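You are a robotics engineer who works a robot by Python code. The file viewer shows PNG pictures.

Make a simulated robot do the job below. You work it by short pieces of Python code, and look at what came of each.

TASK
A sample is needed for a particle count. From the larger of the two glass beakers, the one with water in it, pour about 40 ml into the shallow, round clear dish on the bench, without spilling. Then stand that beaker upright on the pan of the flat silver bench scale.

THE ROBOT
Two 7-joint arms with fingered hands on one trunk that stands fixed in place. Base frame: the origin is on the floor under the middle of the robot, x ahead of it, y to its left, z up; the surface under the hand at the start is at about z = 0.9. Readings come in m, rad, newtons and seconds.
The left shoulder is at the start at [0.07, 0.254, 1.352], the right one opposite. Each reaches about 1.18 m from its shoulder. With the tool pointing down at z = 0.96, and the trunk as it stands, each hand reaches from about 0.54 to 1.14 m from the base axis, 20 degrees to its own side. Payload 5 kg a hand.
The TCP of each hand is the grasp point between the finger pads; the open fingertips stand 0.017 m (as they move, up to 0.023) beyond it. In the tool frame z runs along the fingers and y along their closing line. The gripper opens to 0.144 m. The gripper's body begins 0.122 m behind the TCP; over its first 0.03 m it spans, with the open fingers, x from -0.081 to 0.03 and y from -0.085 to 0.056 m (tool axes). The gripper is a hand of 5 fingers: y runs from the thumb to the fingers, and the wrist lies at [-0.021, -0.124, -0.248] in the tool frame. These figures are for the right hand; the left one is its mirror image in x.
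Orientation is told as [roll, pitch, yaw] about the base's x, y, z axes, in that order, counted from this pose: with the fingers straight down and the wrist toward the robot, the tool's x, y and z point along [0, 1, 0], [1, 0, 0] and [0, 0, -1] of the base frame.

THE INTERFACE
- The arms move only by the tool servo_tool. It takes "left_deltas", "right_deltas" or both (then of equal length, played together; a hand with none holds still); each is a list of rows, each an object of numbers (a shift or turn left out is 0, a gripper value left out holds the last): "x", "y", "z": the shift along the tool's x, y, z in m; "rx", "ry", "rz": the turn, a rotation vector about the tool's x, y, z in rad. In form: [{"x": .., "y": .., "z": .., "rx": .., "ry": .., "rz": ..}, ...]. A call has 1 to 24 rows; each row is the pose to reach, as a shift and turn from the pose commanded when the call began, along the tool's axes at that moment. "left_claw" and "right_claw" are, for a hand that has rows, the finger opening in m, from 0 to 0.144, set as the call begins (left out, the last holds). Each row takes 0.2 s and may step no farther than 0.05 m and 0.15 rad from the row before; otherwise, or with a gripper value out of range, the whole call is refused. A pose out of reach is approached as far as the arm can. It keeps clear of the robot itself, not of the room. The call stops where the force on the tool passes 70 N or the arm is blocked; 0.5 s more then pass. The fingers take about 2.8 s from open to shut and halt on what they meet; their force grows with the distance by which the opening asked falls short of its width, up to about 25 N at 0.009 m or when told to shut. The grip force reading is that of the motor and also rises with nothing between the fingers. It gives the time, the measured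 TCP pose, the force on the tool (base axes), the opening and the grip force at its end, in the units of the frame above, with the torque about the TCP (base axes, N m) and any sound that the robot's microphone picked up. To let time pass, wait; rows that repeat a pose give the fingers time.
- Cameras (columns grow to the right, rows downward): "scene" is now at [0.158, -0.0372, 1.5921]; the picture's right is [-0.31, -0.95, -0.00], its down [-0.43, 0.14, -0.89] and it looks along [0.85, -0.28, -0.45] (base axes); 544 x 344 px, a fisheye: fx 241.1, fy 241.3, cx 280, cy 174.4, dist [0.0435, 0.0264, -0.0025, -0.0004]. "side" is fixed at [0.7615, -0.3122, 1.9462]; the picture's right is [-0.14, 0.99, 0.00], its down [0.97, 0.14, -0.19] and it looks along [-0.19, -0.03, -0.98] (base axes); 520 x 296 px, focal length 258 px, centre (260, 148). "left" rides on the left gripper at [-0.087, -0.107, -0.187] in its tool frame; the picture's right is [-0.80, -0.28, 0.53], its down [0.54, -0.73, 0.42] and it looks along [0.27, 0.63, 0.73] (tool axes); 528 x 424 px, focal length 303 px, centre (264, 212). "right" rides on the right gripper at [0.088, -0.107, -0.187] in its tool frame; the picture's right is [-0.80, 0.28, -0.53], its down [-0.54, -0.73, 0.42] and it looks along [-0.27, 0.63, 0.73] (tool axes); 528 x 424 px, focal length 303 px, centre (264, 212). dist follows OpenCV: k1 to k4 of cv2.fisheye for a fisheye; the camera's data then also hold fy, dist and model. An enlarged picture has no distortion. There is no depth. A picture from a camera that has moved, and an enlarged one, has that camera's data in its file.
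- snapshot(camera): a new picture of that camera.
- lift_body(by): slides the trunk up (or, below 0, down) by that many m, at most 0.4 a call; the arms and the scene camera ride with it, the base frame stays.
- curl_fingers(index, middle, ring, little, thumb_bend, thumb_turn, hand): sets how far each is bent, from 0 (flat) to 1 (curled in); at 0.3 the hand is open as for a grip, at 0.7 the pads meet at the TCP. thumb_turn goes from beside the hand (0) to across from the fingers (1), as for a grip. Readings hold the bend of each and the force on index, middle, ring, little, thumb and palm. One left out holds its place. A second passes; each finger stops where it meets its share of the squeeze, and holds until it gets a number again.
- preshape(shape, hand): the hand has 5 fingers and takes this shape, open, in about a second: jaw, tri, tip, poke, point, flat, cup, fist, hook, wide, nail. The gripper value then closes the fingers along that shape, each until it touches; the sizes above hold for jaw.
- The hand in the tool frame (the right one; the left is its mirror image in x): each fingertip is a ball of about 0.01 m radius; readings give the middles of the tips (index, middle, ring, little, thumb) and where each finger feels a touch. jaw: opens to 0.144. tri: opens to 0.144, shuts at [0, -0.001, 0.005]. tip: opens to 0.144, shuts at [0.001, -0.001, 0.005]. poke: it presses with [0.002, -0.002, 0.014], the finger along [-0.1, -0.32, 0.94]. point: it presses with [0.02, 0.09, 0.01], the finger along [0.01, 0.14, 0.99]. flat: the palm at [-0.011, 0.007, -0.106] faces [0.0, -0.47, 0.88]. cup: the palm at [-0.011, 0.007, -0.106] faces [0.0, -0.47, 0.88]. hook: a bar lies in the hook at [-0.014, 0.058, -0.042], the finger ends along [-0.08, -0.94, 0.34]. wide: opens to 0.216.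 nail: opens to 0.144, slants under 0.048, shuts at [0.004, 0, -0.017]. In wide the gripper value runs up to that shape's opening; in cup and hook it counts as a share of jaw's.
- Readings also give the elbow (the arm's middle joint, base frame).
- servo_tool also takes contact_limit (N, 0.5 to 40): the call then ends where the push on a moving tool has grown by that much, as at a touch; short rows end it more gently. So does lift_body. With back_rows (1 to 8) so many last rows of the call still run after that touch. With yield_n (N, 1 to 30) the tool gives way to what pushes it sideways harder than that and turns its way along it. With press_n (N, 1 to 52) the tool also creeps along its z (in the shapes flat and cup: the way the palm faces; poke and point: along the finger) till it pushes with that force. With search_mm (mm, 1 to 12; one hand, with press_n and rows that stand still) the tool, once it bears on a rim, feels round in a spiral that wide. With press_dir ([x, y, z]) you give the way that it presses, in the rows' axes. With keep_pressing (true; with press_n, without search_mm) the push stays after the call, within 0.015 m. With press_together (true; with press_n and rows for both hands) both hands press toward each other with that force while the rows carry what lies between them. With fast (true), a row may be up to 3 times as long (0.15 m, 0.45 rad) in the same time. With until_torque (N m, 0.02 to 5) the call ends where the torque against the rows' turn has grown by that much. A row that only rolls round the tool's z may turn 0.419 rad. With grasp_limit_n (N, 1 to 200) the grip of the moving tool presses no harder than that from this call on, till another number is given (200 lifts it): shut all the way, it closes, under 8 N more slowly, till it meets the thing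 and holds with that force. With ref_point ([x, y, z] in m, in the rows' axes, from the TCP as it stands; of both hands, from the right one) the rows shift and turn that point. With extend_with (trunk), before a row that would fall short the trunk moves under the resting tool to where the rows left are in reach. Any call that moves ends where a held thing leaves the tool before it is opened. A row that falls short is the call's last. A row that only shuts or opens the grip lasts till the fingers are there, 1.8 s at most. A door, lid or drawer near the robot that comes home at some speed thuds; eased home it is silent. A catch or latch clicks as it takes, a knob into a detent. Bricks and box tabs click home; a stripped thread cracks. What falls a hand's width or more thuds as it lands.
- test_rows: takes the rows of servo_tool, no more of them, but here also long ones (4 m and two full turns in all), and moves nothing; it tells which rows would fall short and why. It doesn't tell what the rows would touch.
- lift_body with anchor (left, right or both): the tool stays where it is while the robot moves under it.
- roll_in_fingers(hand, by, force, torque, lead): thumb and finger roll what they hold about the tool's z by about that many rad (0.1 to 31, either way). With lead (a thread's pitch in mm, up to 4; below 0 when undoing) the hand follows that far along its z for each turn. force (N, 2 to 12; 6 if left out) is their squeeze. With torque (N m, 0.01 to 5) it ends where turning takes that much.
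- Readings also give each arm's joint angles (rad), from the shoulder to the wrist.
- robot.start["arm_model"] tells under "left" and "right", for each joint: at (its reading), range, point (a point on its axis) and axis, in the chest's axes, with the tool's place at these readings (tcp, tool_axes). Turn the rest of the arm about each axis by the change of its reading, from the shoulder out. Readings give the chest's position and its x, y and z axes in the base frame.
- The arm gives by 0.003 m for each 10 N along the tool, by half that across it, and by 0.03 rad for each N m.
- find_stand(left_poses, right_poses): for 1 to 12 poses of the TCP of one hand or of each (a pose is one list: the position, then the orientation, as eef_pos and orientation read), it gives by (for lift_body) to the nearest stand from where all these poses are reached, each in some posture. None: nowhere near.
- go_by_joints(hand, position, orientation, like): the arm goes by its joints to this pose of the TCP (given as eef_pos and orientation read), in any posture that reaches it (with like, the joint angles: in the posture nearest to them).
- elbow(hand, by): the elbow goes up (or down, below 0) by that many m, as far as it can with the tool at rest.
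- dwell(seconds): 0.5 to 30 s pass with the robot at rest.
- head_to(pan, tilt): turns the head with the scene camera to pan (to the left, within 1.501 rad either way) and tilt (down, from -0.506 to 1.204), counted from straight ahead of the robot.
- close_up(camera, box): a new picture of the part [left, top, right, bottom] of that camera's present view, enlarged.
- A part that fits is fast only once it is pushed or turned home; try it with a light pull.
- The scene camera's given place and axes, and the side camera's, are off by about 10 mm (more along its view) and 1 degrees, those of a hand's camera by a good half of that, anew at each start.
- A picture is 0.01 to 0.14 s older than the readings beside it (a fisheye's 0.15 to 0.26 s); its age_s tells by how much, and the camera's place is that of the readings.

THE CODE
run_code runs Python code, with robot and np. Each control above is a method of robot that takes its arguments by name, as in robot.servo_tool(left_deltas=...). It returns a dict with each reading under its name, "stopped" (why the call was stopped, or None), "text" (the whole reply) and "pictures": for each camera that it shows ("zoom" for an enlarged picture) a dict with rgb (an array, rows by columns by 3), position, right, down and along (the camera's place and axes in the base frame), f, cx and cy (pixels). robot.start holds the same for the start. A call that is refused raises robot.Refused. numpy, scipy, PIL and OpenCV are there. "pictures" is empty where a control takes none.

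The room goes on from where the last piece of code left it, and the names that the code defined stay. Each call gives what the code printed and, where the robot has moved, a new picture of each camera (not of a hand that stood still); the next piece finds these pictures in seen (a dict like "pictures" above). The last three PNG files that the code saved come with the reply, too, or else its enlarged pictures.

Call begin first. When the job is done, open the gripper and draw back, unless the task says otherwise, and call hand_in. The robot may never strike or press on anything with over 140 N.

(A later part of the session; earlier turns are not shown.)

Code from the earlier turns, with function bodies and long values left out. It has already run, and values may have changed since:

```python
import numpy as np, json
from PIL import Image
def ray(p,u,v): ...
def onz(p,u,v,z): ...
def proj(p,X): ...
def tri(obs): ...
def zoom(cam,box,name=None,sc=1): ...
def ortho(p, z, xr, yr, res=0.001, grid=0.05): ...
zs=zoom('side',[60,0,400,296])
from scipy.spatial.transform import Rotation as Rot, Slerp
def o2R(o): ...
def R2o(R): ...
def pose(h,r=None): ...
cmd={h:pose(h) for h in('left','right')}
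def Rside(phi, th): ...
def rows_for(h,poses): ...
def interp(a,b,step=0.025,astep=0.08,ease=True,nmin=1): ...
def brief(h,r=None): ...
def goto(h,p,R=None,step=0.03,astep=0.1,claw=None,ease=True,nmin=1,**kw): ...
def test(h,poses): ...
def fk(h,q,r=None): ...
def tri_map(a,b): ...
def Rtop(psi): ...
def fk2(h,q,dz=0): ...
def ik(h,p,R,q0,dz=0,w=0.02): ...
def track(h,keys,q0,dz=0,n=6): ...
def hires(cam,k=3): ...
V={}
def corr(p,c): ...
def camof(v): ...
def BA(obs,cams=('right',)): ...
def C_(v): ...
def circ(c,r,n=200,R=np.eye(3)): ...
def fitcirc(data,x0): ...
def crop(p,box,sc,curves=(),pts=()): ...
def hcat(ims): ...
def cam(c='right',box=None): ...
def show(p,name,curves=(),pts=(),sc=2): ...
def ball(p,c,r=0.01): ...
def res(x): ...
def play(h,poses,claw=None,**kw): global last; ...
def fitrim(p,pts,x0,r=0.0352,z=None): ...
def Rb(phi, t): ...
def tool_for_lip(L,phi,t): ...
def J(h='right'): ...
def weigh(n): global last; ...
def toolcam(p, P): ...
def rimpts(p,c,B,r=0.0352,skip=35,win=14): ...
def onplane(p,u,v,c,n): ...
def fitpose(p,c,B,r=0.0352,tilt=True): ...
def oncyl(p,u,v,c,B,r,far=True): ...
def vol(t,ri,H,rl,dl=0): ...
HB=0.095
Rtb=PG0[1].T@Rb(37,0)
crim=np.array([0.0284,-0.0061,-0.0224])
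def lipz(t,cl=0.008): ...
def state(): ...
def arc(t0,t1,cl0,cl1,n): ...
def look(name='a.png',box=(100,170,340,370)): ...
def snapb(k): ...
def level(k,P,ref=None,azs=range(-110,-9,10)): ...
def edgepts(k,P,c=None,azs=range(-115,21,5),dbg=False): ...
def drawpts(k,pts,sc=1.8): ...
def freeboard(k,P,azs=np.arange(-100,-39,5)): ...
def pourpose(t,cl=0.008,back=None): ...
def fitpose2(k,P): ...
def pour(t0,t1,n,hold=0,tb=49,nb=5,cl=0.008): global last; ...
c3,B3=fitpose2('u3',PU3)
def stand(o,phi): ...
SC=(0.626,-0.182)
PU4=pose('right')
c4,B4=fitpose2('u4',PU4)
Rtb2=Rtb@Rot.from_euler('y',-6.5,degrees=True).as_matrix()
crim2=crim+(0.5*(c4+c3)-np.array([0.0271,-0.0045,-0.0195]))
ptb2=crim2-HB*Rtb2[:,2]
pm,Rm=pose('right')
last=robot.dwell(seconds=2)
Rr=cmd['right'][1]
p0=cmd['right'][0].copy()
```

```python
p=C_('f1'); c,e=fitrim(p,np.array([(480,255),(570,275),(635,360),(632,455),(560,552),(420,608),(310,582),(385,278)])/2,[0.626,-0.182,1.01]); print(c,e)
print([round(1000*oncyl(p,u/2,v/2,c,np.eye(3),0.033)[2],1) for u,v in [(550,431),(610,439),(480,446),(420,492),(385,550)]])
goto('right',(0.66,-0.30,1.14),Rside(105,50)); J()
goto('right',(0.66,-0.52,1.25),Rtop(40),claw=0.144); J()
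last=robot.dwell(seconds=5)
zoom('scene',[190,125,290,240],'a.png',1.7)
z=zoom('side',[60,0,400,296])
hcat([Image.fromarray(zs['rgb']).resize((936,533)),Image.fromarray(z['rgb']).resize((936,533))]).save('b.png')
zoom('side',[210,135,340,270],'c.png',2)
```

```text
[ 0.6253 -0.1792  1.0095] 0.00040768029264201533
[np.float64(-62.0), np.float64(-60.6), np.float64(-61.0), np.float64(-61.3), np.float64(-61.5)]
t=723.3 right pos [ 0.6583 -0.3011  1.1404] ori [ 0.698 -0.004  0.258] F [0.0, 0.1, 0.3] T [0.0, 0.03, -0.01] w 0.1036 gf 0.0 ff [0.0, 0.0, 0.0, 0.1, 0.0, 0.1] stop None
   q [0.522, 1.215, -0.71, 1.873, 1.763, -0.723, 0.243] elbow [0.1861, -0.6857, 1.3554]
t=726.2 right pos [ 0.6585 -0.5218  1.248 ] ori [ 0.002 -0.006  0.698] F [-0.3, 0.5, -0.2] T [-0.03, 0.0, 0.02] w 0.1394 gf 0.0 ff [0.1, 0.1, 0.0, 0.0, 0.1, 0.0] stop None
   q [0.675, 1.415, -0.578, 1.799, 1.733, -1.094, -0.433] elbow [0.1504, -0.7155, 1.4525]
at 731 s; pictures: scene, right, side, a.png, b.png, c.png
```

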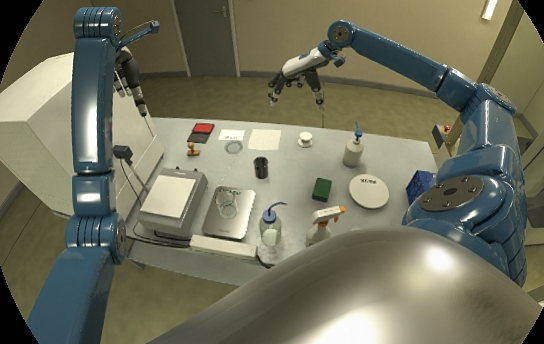

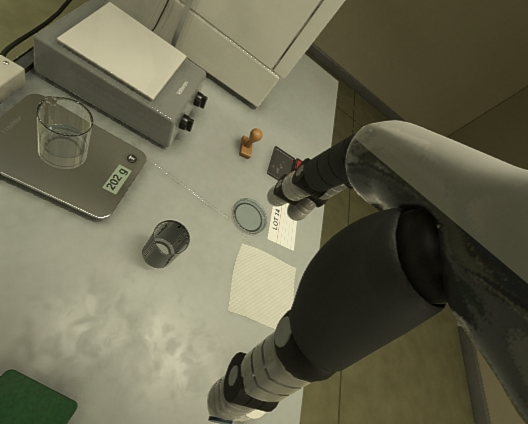

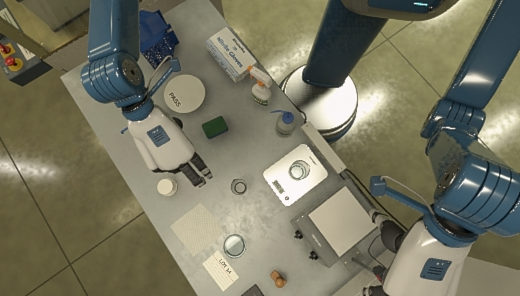

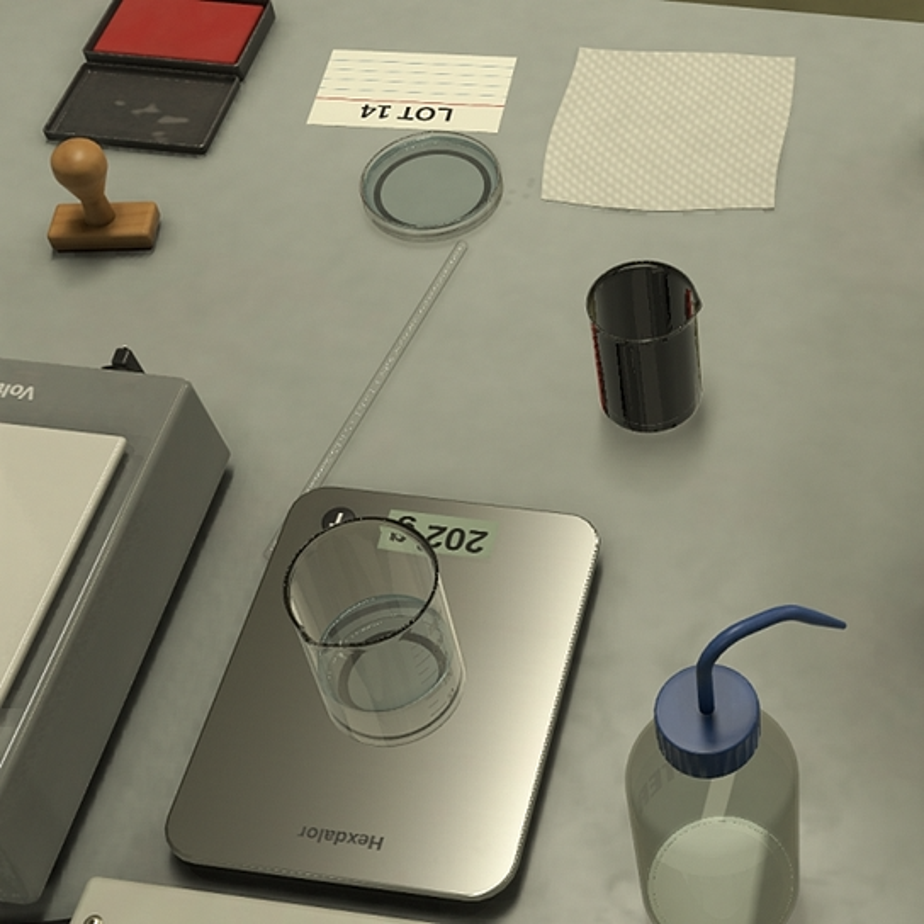

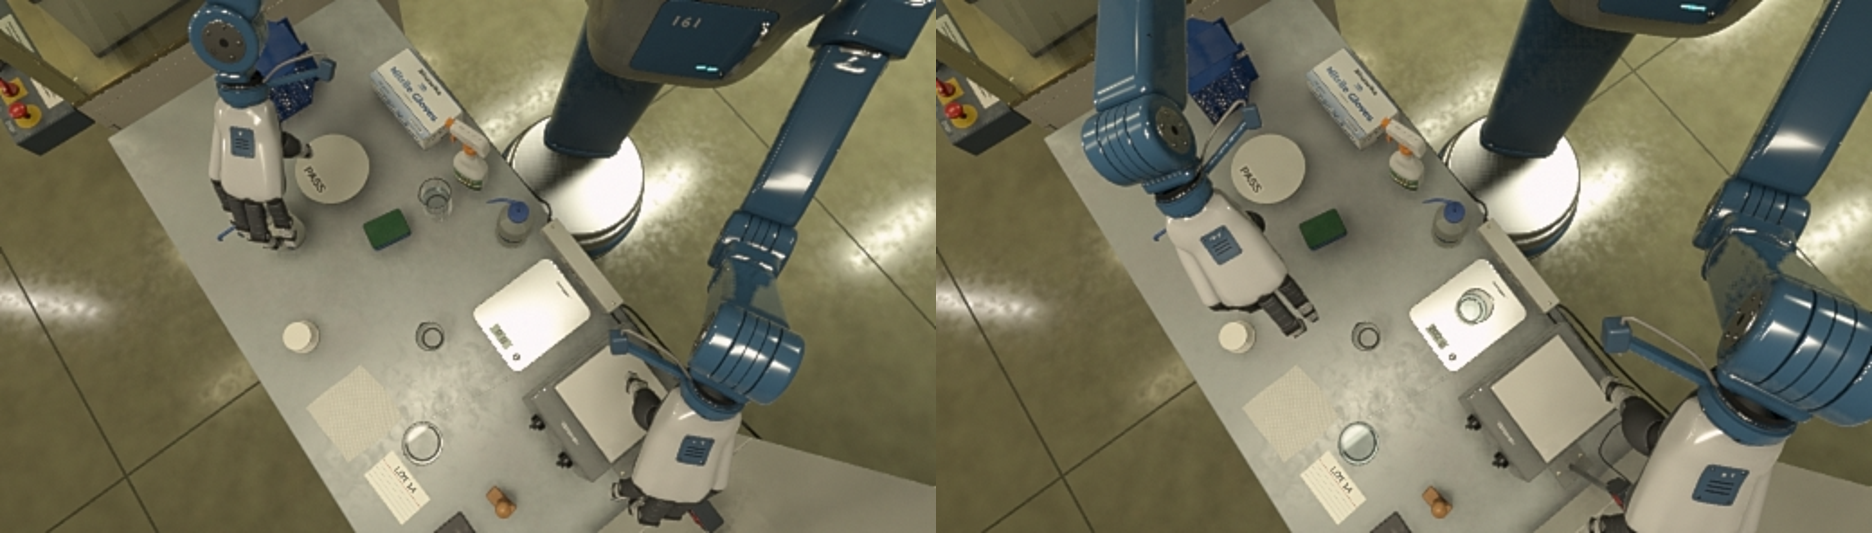

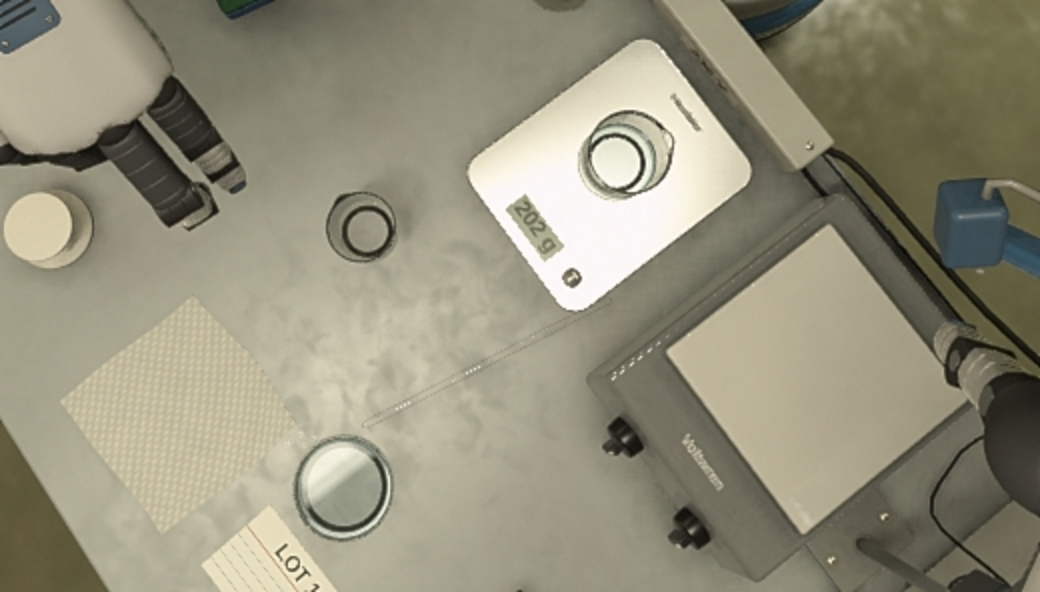

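Request:
hand_in()

```text
Handed in.
```

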